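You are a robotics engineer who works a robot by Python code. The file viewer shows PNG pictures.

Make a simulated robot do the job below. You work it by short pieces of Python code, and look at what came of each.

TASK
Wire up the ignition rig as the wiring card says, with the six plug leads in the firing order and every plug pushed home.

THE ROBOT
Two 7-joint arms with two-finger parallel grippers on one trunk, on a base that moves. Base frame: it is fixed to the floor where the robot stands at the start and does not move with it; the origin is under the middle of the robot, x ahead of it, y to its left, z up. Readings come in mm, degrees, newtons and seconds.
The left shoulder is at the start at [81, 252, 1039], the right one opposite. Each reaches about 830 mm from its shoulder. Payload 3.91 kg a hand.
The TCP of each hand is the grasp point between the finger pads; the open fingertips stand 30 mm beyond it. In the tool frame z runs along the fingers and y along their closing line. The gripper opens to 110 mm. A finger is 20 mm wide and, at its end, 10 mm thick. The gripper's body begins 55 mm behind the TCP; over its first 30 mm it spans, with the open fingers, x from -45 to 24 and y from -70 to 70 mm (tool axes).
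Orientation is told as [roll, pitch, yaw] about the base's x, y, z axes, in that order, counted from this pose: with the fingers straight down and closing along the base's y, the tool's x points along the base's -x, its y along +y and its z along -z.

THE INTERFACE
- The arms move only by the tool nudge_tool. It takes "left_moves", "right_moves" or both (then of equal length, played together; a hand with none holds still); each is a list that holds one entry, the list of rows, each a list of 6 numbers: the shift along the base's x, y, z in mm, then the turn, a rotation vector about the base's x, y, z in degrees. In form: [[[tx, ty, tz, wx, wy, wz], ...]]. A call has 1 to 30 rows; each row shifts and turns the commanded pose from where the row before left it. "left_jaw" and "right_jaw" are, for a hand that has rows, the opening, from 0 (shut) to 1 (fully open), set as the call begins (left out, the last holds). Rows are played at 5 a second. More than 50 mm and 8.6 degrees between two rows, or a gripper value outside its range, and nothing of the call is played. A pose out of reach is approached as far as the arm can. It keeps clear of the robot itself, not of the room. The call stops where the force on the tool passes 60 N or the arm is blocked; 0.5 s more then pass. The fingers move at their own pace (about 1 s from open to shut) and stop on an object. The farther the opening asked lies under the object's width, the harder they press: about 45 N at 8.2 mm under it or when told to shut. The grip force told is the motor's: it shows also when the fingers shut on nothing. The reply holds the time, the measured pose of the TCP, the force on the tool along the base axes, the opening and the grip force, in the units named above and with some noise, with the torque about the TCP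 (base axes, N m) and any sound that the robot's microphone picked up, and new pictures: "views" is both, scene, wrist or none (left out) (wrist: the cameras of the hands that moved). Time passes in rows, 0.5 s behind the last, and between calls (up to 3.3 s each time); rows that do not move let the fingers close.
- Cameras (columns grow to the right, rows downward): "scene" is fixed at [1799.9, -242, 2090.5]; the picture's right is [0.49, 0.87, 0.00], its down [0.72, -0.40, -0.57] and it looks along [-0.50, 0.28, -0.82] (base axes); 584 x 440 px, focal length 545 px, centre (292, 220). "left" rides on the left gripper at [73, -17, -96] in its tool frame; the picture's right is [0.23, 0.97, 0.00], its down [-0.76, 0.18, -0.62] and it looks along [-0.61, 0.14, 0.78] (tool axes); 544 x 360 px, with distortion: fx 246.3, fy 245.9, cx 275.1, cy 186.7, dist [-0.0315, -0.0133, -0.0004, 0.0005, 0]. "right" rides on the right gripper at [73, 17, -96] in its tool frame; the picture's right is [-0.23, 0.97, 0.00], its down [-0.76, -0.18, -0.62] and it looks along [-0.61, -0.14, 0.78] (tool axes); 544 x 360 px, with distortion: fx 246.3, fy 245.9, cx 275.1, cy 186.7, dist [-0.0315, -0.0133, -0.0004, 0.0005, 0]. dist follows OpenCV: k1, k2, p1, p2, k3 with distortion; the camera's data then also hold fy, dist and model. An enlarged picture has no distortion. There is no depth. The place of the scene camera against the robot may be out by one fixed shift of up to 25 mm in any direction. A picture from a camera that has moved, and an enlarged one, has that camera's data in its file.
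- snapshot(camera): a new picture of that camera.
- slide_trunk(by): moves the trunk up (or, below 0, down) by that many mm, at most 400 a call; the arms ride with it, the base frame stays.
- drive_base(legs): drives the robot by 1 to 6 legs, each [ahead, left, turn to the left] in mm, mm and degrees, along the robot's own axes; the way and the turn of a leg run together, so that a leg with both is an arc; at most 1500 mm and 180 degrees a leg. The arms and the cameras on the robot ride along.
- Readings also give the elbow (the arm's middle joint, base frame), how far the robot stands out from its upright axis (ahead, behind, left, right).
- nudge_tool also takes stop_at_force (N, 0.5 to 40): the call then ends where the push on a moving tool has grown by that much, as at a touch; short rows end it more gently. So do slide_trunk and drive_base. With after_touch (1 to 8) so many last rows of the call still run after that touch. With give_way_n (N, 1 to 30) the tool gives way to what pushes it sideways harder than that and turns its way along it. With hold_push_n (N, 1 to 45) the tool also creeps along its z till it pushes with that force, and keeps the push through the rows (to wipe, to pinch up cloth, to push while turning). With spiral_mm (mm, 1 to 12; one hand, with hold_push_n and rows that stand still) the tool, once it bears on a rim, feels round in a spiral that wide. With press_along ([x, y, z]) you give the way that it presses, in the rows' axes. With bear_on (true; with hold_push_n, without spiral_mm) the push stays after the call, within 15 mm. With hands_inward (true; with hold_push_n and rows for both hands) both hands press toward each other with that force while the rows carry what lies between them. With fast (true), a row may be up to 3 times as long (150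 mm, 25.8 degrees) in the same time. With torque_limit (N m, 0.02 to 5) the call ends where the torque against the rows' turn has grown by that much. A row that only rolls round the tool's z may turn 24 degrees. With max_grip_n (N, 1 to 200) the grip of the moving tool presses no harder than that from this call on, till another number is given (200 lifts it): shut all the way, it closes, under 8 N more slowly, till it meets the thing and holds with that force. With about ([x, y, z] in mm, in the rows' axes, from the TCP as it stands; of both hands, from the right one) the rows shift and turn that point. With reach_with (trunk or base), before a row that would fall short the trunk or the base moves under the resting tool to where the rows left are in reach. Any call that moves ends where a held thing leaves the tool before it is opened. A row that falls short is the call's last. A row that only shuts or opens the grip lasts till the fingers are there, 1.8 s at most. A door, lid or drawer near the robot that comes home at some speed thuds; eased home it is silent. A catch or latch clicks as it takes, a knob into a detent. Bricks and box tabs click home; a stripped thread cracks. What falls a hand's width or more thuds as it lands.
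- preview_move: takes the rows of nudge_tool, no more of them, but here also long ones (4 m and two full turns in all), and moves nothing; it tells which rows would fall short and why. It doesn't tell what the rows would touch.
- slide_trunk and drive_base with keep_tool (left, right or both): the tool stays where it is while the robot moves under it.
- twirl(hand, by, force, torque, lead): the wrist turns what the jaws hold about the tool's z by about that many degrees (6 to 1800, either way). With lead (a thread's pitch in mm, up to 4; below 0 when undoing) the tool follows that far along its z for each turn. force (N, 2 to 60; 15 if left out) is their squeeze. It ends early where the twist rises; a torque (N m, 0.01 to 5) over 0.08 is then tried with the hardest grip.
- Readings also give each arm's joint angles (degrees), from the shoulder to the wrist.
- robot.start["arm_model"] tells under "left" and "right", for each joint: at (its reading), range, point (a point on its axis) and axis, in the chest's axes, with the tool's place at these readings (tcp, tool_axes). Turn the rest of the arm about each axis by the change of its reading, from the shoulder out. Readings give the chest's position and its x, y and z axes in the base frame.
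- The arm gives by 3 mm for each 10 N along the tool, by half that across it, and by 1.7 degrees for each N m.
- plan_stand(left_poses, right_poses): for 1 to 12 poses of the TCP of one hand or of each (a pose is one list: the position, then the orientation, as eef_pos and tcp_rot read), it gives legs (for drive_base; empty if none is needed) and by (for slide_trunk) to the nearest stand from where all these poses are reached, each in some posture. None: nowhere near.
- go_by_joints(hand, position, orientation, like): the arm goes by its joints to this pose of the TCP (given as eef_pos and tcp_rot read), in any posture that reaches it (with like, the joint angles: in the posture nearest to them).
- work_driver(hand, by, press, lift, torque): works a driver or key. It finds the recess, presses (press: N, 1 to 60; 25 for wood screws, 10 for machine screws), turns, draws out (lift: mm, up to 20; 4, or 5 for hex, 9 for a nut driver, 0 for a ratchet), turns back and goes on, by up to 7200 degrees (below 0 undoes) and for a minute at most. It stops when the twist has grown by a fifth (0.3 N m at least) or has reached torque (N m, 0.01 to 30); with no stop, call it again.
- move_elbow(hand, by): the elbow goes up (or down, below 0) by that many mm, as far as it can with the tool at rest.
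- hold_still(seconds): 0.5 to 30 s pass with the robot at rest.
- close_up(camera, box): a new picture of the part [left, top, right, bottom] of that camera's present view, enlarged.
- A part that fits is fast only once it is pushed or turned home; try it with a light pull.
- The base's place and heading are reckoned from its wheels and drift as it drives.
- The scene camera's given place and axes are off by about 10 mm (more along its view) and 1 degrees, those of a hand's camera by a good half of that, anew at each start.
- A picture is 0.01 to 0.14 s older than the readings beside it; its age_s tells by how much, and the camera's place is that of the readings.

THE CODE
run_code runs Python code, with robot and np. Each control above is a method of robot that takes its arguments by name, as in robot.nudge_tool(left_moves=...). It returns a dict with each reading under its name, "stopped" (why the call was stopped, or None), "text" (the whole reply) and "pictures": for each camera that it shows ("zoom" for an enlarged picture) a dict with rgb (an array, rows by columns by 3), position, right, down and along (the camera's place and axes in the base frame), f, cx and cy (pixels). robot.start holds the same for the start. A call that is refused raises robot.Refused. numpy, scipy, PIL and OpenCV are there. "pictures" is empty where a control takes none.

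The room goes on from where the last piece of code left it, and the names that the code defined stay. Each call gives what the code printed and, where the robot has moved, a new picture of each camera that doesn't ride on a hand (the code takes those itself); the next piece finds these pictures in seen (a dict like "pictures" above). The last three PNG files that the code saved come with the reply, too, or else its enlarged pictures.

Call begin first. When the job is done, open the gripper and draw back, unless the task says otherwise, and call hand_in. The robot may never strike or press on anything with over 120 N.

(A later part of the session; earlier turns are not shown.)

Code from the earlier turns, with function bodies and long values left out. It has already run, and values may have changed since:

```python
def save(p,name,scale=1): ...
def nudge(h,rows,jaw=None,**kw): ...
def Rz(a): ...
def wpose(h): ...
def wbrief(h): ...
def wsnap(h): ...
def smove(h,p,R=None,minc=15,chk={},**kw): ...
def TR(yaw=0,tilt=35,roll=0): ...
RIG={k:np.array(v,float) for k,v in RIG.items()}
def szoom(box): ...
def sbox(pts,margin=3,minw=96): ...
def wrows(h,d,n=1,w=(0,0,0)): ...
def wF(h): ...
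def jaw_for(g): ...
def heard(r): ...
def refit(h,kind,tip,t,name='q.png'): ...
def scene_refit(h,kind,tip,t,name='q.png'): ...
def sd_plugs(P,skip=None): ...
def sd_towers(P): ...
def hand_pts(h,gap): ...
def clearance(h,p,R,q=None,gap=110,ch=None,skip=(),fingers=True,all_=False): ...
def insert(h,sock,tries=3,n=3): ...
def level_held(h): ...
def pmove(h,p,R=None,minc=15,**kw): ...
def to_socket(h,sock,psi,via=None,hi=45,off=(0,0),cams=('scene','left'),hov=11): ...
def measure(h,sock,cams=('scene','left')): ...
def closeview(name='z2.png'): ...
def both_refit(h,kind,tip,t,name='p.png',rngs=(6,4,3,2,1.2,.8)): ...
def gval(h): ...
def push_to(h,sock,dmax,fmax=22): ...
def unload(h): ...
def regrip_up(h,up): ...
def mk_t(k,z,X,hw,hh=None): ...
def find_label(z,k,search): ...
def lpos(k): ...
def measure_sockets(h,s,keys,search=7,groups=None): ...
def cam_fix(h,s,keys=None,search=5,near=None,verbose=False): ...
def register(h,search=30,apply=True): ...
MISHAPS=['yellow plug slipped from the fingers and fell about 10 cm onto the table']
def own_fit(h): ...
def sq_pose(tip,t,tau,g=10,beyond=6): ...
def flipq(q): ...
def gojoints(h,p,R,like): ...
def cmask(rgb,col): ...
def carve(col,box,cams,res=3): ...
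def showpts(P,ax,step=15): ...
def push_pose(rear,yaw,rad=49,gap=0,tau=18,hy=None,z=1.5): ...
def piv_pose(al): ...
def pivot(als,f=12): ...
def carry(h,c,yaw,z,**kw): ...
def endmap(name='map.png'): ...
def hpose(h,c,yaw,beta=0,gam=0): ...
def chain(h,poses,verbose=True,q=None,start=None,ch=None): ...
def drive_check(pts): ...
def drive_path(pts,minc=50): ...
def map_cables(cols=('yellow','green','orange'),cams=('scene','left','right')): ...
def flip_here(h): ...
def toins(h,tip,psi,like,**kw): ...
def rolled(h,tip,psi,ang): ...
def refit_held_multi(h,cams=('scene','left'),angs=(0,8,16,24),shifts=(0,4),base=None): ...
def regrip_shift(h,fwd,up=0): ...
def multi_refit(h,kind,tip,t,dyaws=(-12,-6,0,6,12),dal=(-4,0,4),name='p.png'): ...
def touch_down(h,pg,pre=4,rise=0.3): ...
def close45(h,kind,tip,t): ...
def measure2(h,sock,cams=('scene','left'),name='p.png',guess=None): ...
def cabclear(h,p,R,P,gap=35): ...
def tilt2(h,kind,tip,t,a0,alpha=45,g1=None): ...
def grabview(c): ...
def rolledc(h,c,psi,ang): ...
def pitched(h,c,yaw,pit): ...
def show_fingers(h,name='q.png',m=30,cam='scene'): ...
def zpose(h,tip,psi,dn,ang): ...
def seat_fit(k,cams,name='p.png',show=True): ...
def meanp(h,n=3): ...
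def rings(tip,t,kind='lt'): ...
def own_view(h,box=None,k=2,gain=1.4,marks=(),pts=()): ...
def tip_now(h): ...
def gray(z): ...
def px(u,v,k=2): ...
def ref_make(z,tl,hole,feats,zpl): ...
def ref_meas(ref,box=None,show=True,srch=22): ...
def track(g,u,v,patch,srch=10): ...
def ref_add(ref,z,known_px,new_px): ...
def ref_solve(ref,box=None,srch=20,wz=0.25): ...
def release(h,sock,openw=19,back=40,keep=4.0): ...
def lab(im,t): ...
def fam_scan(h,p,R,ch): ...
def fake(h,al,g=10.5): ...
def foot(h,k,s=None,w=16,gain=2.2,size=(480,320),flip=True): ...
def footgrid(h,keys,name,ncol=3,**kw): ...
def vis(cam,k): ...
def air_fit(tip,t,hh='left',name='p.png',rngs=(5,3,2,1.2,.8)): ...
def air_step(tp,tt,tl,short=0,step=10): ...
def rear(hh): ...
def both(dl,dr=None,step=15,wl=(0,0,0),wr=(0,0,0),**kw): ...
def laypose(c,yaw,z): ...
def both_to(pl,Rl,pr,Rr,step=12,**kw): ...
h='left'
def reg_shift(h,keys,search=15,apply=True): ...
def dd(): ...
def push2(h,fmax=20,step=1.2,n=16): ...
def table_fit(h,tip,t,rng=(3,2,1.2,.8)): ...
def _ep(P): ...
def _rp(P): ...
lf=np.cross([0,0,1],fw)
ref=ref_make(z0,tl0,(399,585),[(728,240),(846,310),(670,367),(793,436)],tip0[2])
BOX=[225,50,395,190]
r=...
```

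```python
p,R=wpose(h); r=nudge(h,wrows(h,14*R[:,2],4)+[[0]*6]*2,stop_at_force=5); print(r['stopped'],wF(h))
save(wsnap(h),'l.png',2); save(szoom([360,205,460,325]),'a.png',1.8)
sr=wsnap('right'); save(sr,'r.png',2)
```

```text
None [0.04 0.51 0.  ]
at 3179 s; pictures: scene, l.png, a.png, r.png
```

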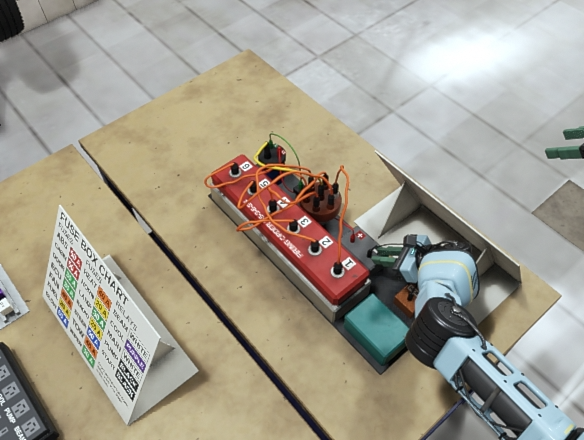

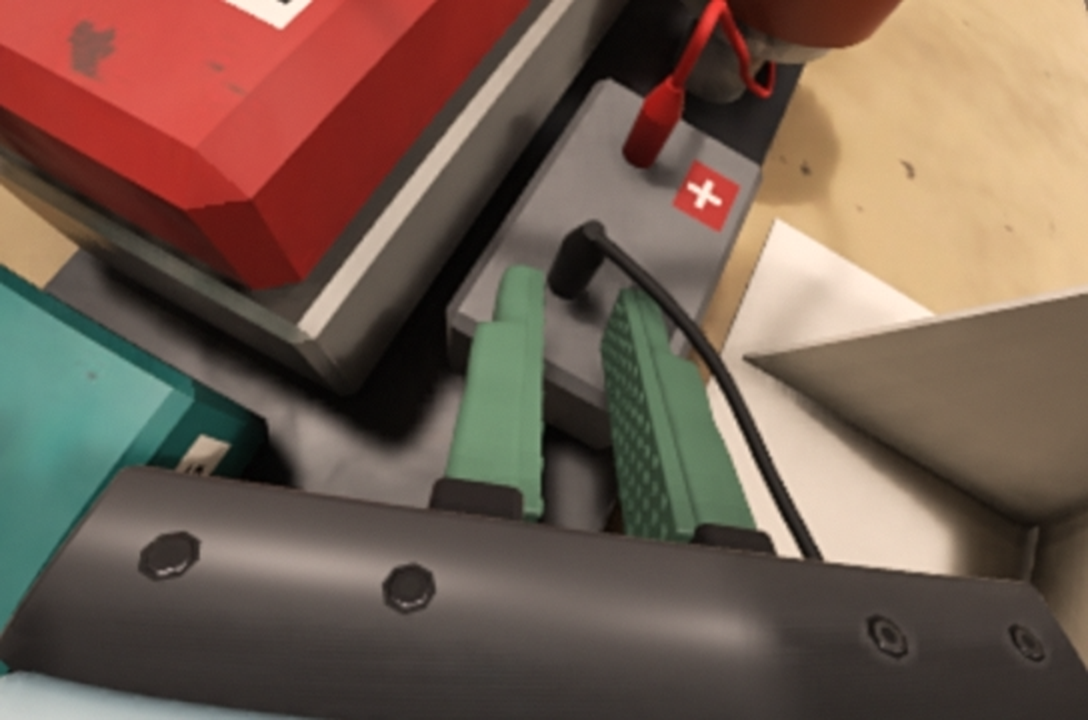

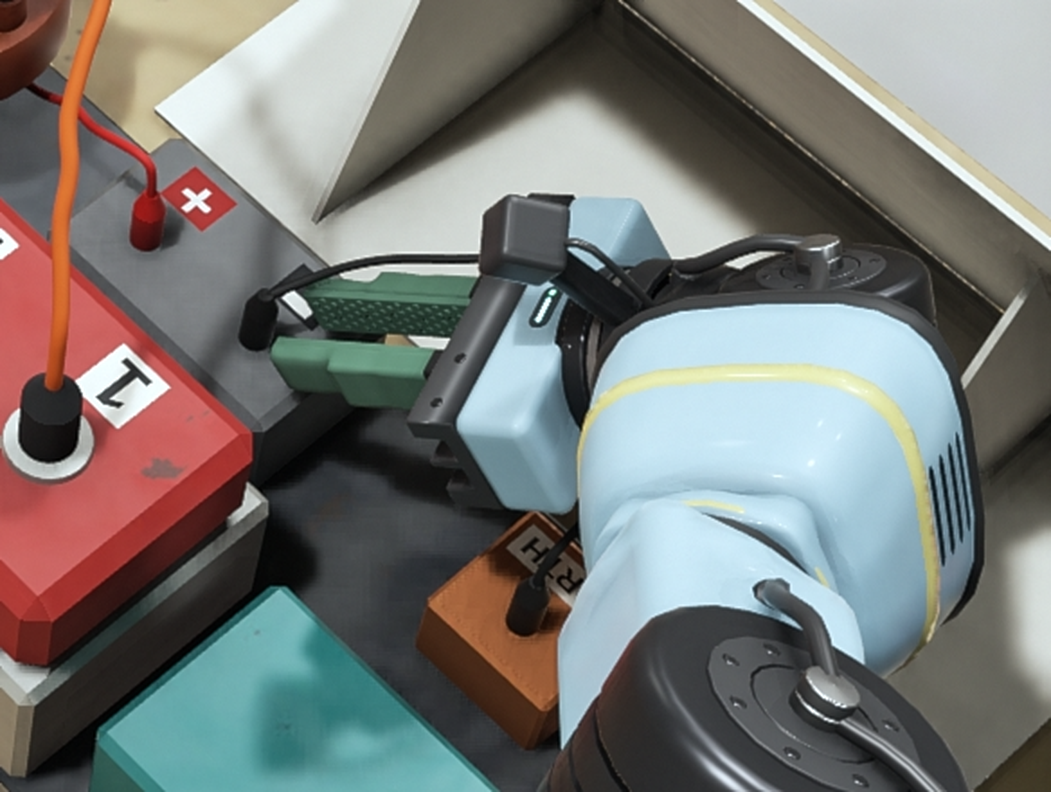

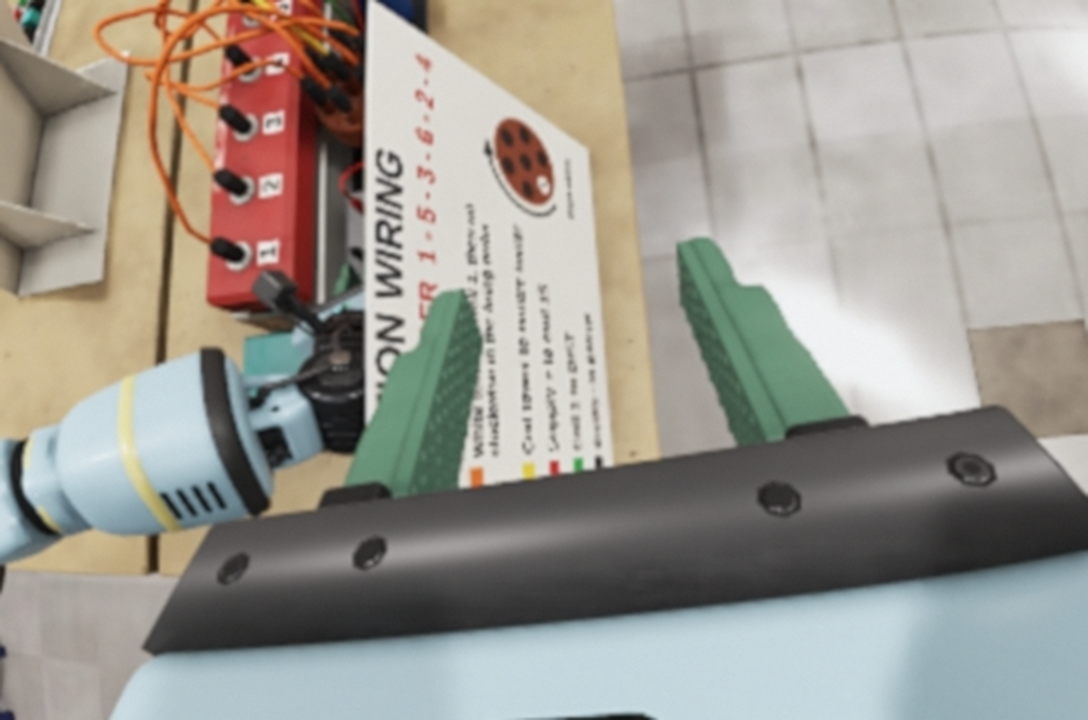

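```python
p,R=wpose(h); nudge(h,wrows(h,-4*R[:,2],2)+[[0]*6],stop_at_force=3); nudge(h,[[0]*6]*2,jaw=jaw_for(4)); print(wF(h))
ims=[]
for d in (lf*7+[0,0,3],[0,0,15],[0,0,20]):
    r=nudge(h,wrows(h,d,4)+[[0]*6]*2,stop_at_force=2.5); print(bool(r['stopped']),wF(h),wpose(h)[0]); ims.append(np.array(wsnap(h)['rgb']))
    if r['stopped']: break
save(np.hstack(ims),'l.png',1.2); save(szoom([360,205,460,325]),'a.png',1.8)
```

```text
[-0.11  0.34  0.2 ]
False [-0.1   0.03  0.4 ] [293.88 967.88 923.1 ]
False [ 0.87 -0.24 -0.6 ] [293.49 966.85 937.1 ]
False [ 0.19  0.67 -0.6 ] [293.22 967.75 958.  ]
at 3185 s; pictures: scene, l.png, a.png
```

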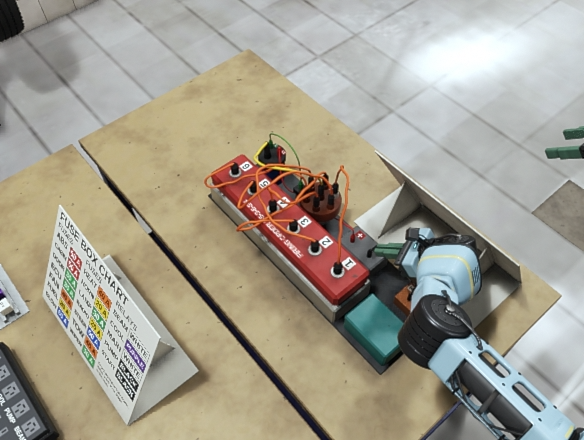

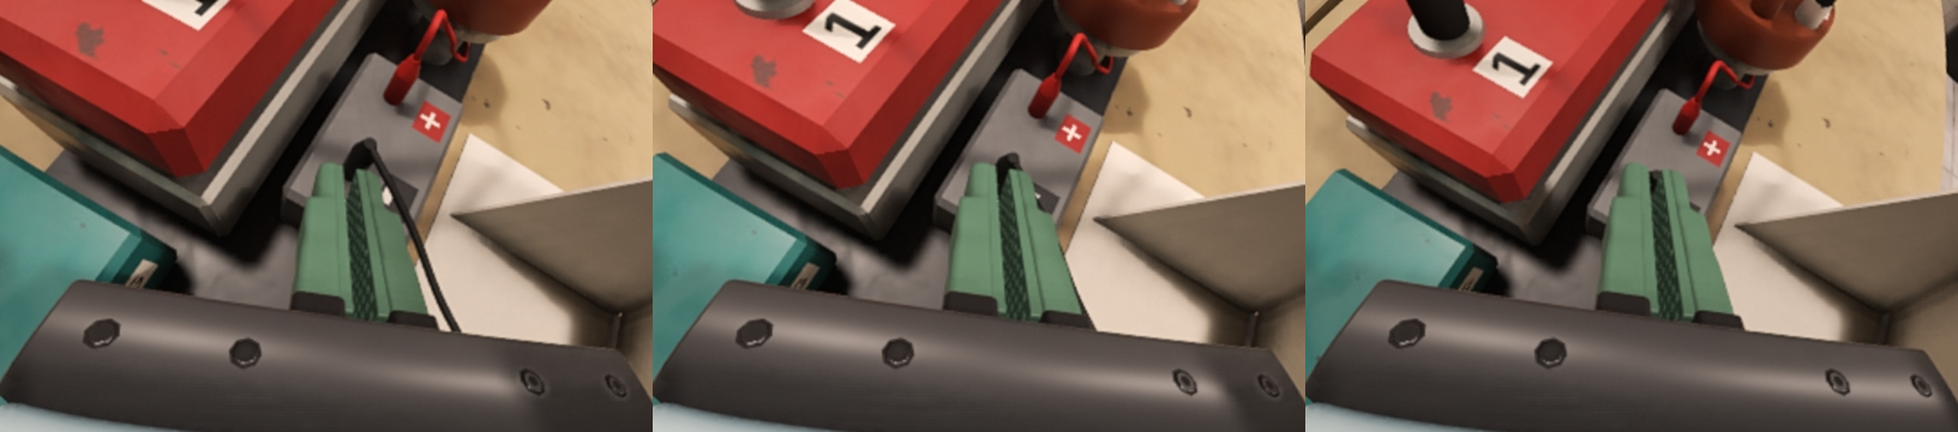

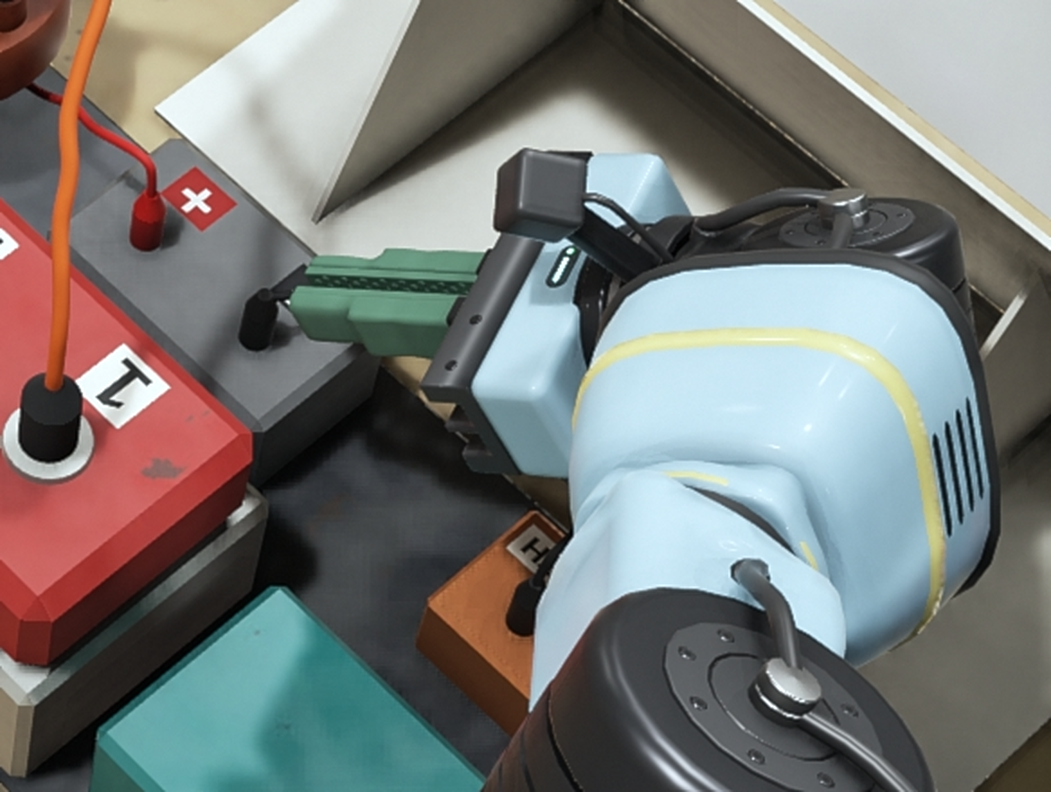

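```python
p,R=wpose(h)
smove(h,p+[5,3,50],R,step=8,stop_at_force=2.5); smove(h,p+[25,30,120],R,step=10,stop_at_force=3)
smove(h,np.array([470,1110,1130.]),TR(-95,55,0),step=20,astep=5,stop_at_force=4); robot.hold_still(seconds=1)
save(szoom([330,200,480,350]),'a.png',1.8); save(np.hstack([lab(seat_fit(k,['scene']),k) for k in ('sp','sm','earth')]),'p.png',1.7)
```

```text
left W [ 298.34  969.34 1007.8 ] z [0.28, -0.77, -0.57] x [0.2, -0.54, 0.82] F [ 0.18  0.26 -0.5 ] gap 4.5 g 0.0 q [107, 6, -118, 83, 42, -78, -65] elb [ 506. 1216. 1252.] stop None
left W [ 319.37  999.51 1077.6 ] z [0.28, -0.77, -0.57] x [0.2, -0.54, 0.82] F [-0.32 -0.02 -1.  ] gap 4.5 g 0.2 q [115, 13, -115, 96, 46, -85, -66] elb [ 541. 1222. 1301.] stop None
left W [ 468.27 1109.28 1128.6 ] z [-0.08, -0.82, -0.57] x [-0.05, -0.57, 0.82] F [ 0.06 -0.54  0.4 ] gap 4.5 g 0.0 q [133, 56, -124, 138, 36, -66, -85] elb [ 766. 1358. 1328.] stop None
at 3200 s; pictures: scene, a.png, p.png
```

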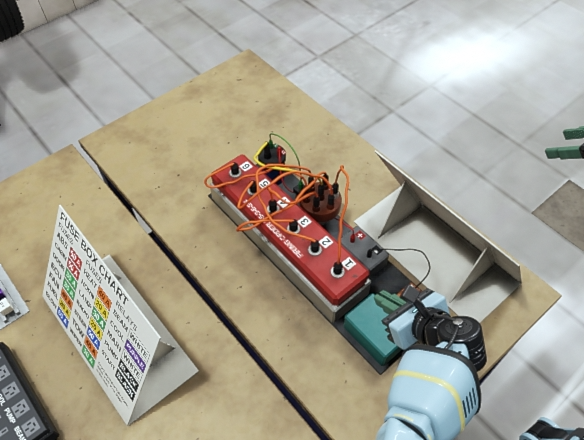

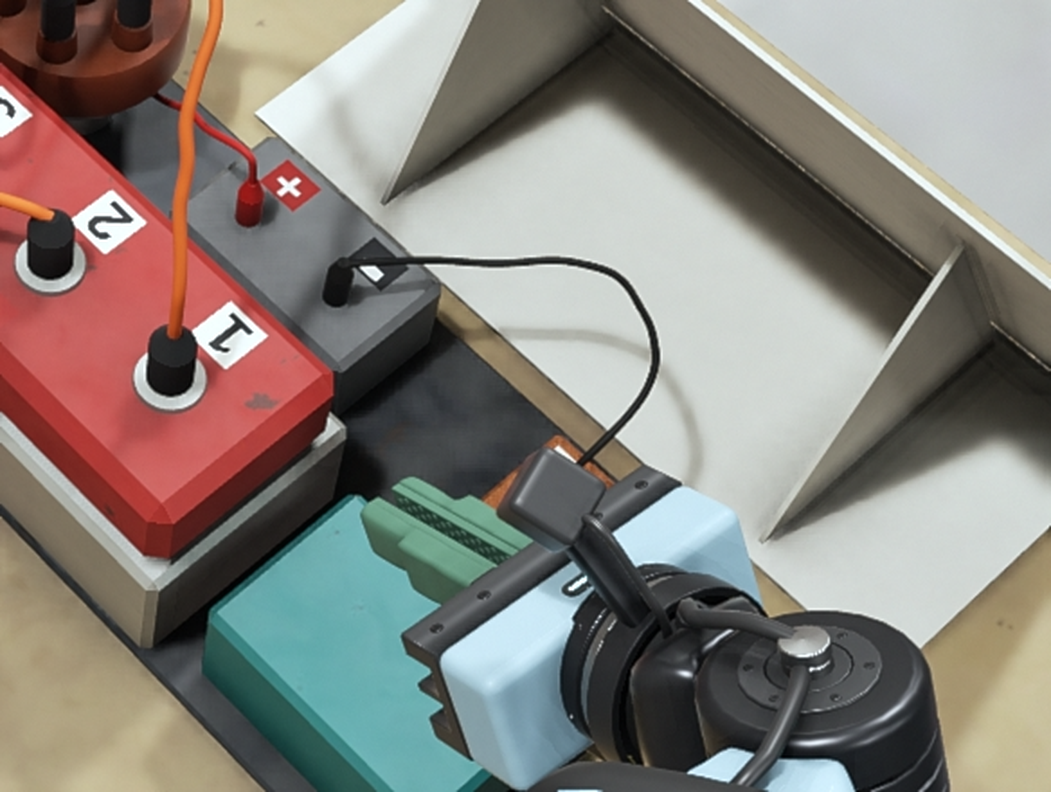

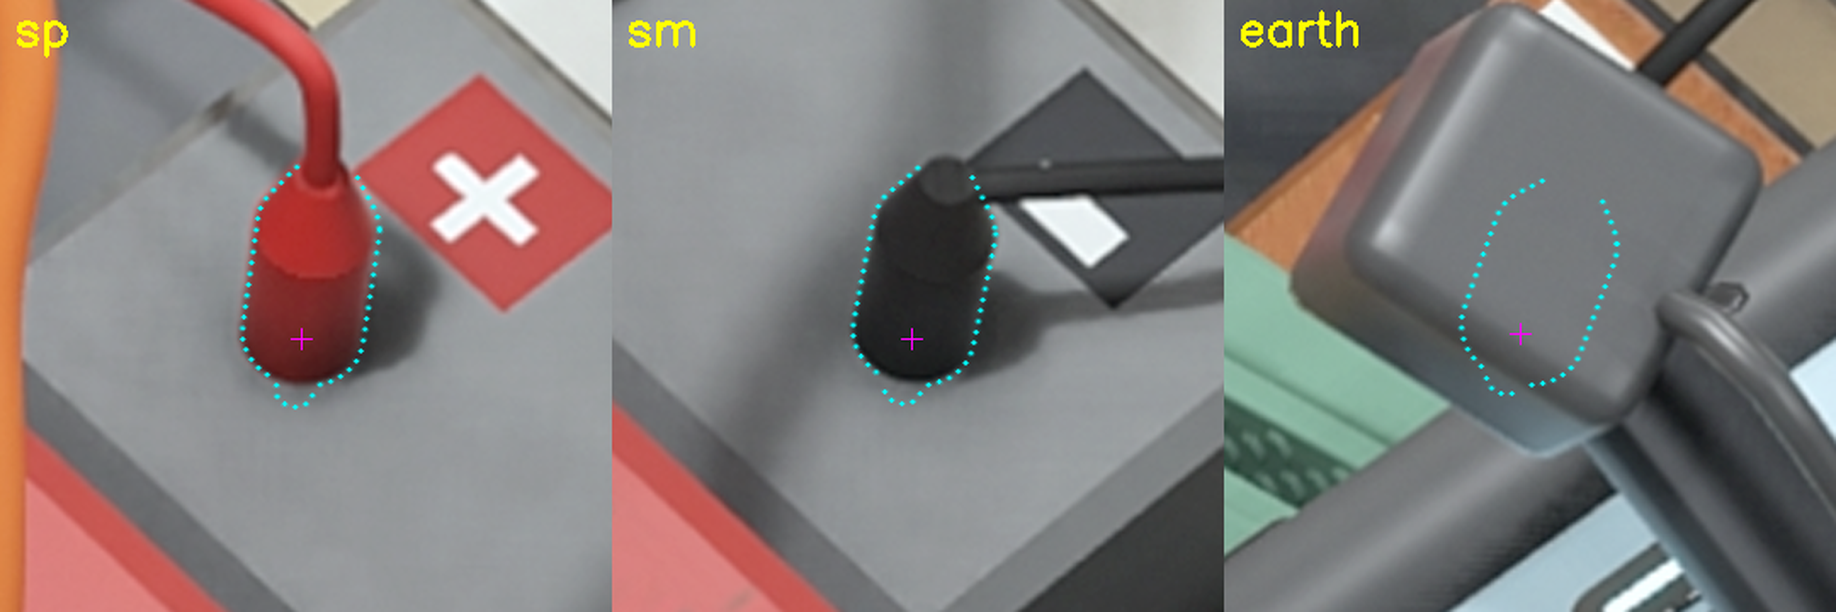

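```python
MISHAPS.append('black cable snagged under left hand on retreat from supply -, ~4 N, leaned the plug; freed')
drive_path([(290,1700,-91)]); wbrief(h)
W3=[(np.array([450,1230,1060.]),TR(-95,55,0)@Rz(90)),(np.array([400,1225,1000.]),TR(-92,55,0)@Rz(175)),(np.array([345,1215,900.]),TR(-95,55,0)@Rz(178))]
print(chain(h,W3)); print(clearance(h,*W3[-1],gap=70,all_=True))
save(np.hstack([lab(seat_fit(k,['scene']),k) for k in ('sp','sm','earth')]),'p.png',1.7)
```

```text
drive clearance (146, 'right', 'card', [284.0, 1679.0, -91.0])
base [ 286.42 1702.45  -91.02] stop None []
left W [ 506.38 1230.51 1129.7 ] z [-0.07, -0.82, -0.57] x [-0.05, -0.57, 0.82] F [-0.63 -0.03  0.6 ] gap 4.5 g 0.1 q [133, 57, -124, 138, 36, -65, -85] elb [ 801. 1483. 1328.] stop None
[ 450. 1230. 1060.] {'ok': np.True_, 'clear': (160.6, 'teal', [-10.0, 20.0, 30.0]), 'margin': 3.0, 'jump': 5, 'q': [111.0, 46.0, -114.0, 134.0, 24.0, -76.0, -169.0]}
[ 400. 1225. 1000.] {'ok': np.False_, 'clear': (110.5, 'teal', [10.0, 20.0, 30.0]), 'margin': 0.1, 'jump': 148, 'q': [18.0, -10.0, -19.0, 126.0, 159.0, 80.0, -166.0]}
[ 345. 1215.  900.] {'ok': np.True_, 'clear': (43.8, 'teal', [-10.0, 20.0, 30.0]), 'margin': 5.4, 'jump': 5, 'q': [12.0, -13.0, -21.0, 109.0, 155.0, 59.0, -165.0]}
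False
[(42.0, 'teal', [-10.0, 45.0, 30.0]), (53.8, 'table', [10.0, 45.0, 30.0]), (89.3, 'earth', [-10.0, -35.0, 30.0])]
at 3202 s; pictures: scene, p.png
```

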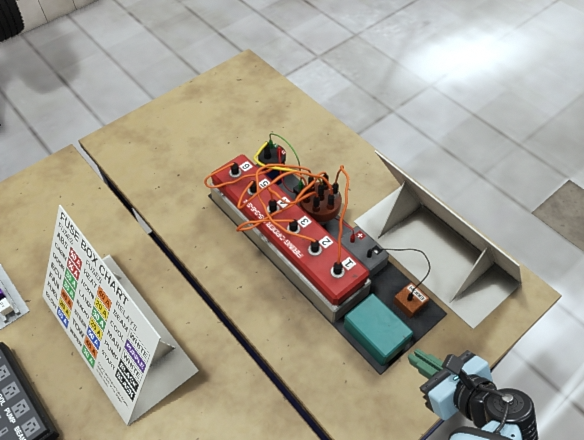

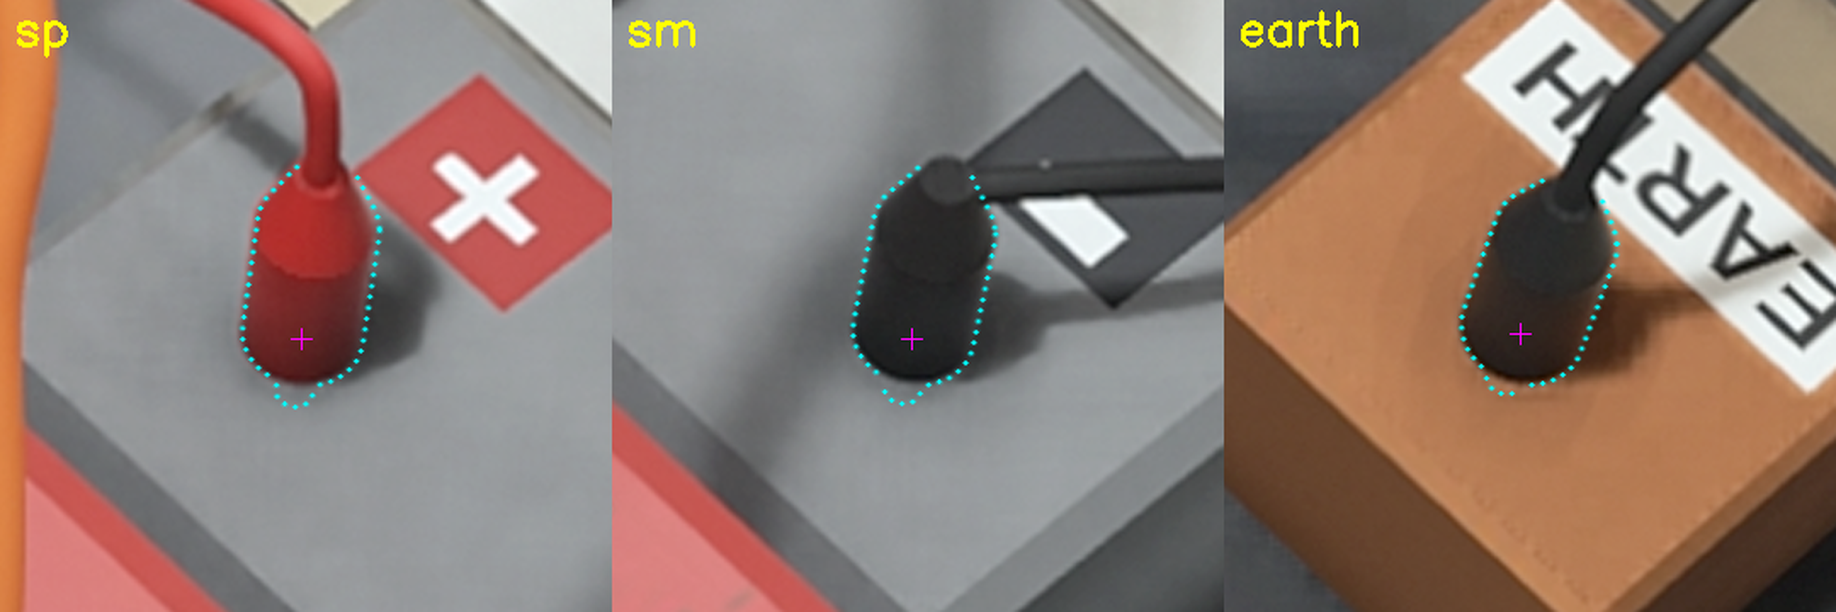

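```python
W3=[(np.array([440,1215,1060.]),TR(-95,55,0)@Rz(-90)),(np.array([400,1215,1000.]),TR(-92,55,0)@Rz(-175)),(np.array([365,1205,897.]),TR(-97,55,0)@Rz(-178))]
ok=chain(h,W3); print(clearance(h,*W3[-1],gap=80,all_=True))
if ok:
    for p1,R1 in W3: pmove(h,p1,R1,step=15,astep=6,minc=25,stop_at_force=4)
    nudge(h,[[0]*6]*3,jaw=jaw_for(80)); s=footgrid(h,('earth','sm','sp'),'a.png',w=16,gain=1.8); print(s['position']); save(np.array(s['rgb'])[::-1,::-1],'l.png',2)
```

```text
[ 440. 1215. 1060.] {'ok': np.True_, 'clear': (154.0, 'teal', [10.0, -20.0, 30.0]), 'margin': 6.3, 'jump': 6, 'q': [110.0, 44.0, -112.0, 131.0, 25.0, -75.0, 10.0]}
[ 400. 1215. 1000.] {'ok': np.True_, 'clear': (105.5, 'teal', [10.0, -20.0, 30.0]), 'margin': 13.4, 'jump': 5, 'q': [96.0, 35.0, -108.0, 124.0, 17.0, -82.0, 98.0]}
[ 365. 1205.  897.] {'ok': np.True_, 'clear': (32.3, 'teal', [-10.0, 20.0, 30.0]), 'margin': 22.5, 'jump': 3, 'q': [81.0, 29.0, -109.0, 109.0, 3.0, -73.0, 100.0]}
[(28.2, 'teal', [-10.0, 50.0, 30.0]), (50.7, 'table', [10.0, -50.0, 30.0]), (81.6, 'earth', [-10.0, -40.0, 30.0])]
left W [ 439.22 1216.25 1060.4 ] z [-0.07, -0.82, -0.57] x [1.0, -0.09, 0.0] F [-0.13  0.66  0.7 ] gap 4.5 g 0.0 q [100, 46, -102, 131, 24, -78, 3] elb [ 754. 1418. 1224.] stop None
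left W [ 398.93 1216.54 1000.2 ] z [-0.02, -0.82, -0.58] x [0.11, 0.57, -0.81] F [0.  0.  0.3] gap 4.5 g 0.1 q [72, 36, -81, 124, 10, -88, 77] elb [ 707. 1423. 1097.] stop None
left W [ 365.98 1205.14  898.1 ] z [-0.1, -0.81, -0.57] x [0.1, 0.57, -0.82] F [ 0.18  0.26 -0.8 ] gap 4.5 g 0.1 q [64, 31, -87, 109, -2, -73, 82] elb [ 683. 1437. 1055.] stop None
[ 362.18 1318.84  892.  ]
at 3216 s; pictures: scene, a.png, l.png
```

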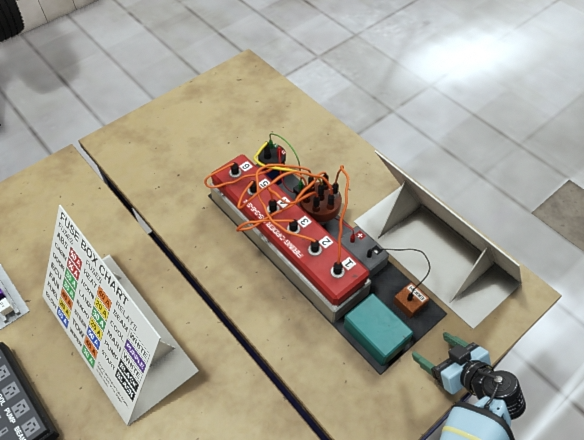

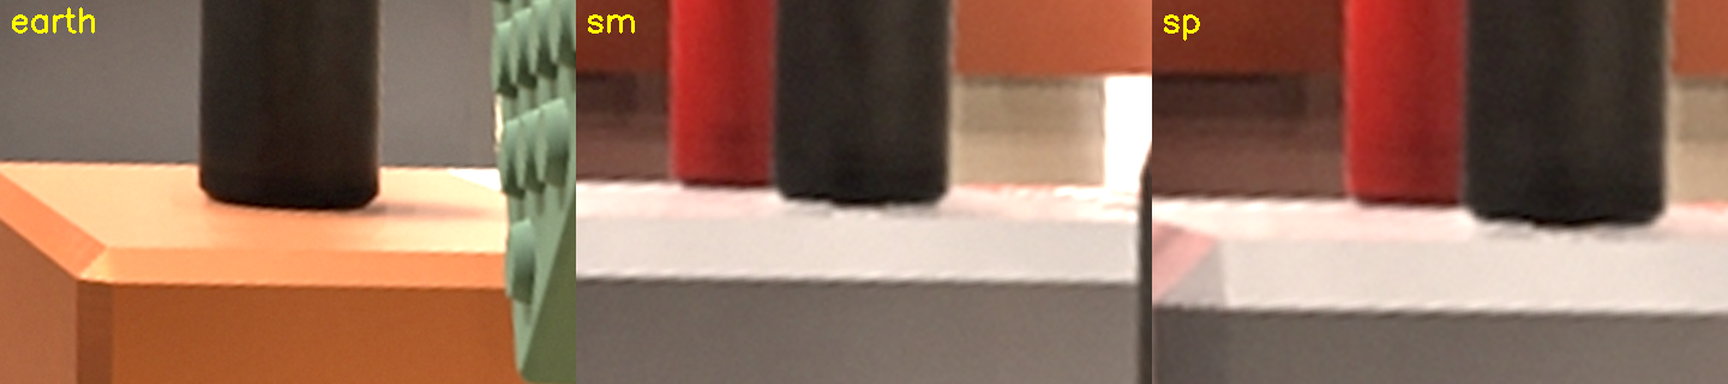

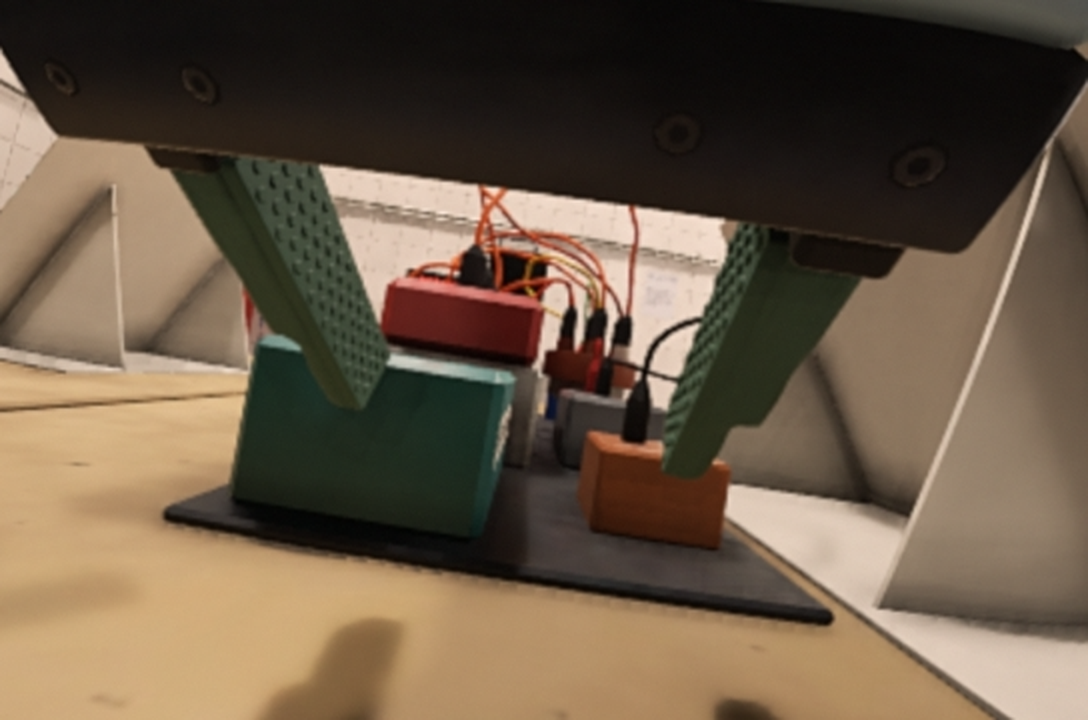

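```python
h='left'
print(wpose(h)[0], wpose('right')[0])
r=pmove(h,np.array([400,1230,1010.]),wpose(h)[1],step=15,minc=25,stop_at_force=4)
print(wpose(h)[0])
try:
    print(r.get('stopped'))
except Exception as e:
    print(r)
```

```text
[ 365.91 1205.26  898.  ] [  53.2  1257.94 1273.4 ]
left W [ 401.87 1227.14 1010.3 ] z [-0.11, -0.81, -0.57] x [0.11, 0.56, -0.82] F [0.54 0.06 0.6 ] gap 80.3 g 0.1 q [72, 40, -81, 128, 11, -84, 78] elb [ 725. 1433. 1106.] stop None
[ 401.87 1227.14 1010.3 ]
None
at 3221 s; pictures: scene
```

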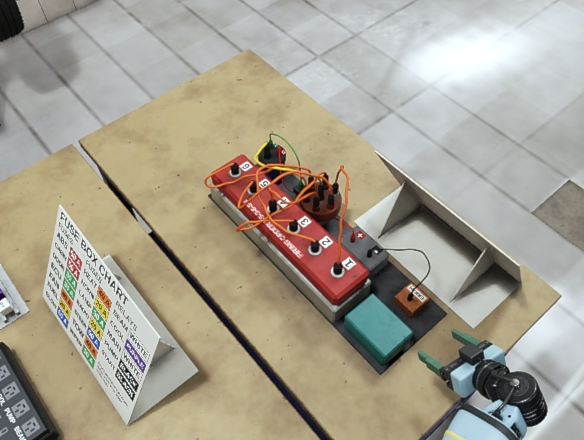

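```python
r=pmove(h,np.array([440,1260,1120.]),wpose(h)[1],step=20,minc=25,stop_at_force=4)
for hh in ['left','right']:
    nudge(hh,[[0]*6]*5,jaw=1.0)
print(wpose('left')[0], wpose('right')[0])
p=robot.close_up(camera='scene',box=[195,120,455,340])
from PIL import Image
Image.fromarray(p['pictures']['zoom']['rgb']).save('final_a.png')
p=robot.close_up(camera='scene',box=[235,125,375,245])
Image.fromarray(p['pictures']['zoom']['rgb']).save('final_b.png')
```

```text
left W [ 439.19 1262.13 1120.4 ] z [-0.11, -0.81, -0.57] x [0.11, 0.56, -0.82] F [ 0.12  0.8  -0.5 ] gap 80.3 g 0.1 q [82, 47, -70, 142, 29, -94, 74] elb [ 761. 1437. 1161.] stop None
[ 439.19 1262.13 1120.4 ] [  53.2  1257.94 1273.4 ]
at 3229 s; pictures: scene, final_a.png, final_b.png
```

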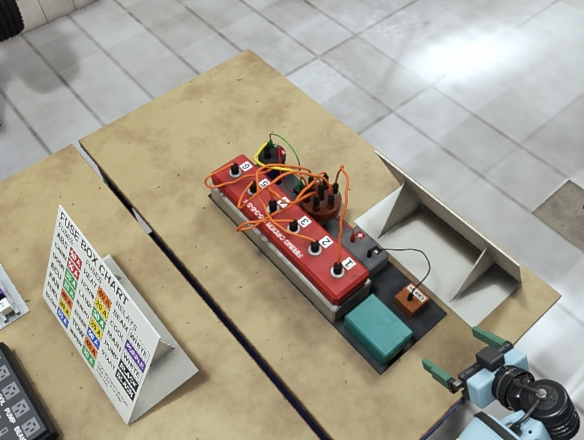

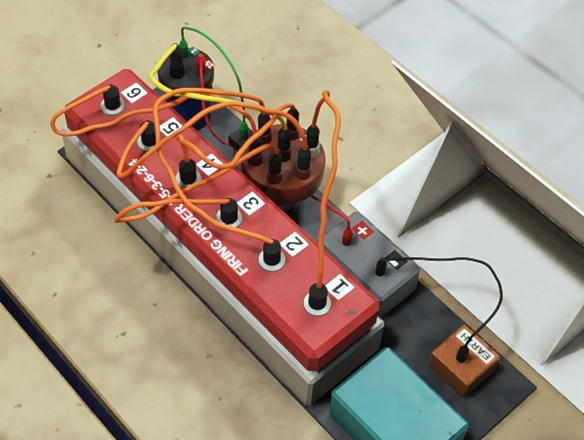

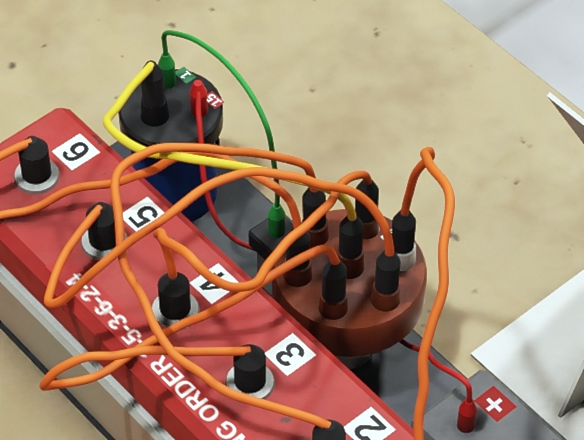

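Request:
hand_in()

```text
Handed in.
```

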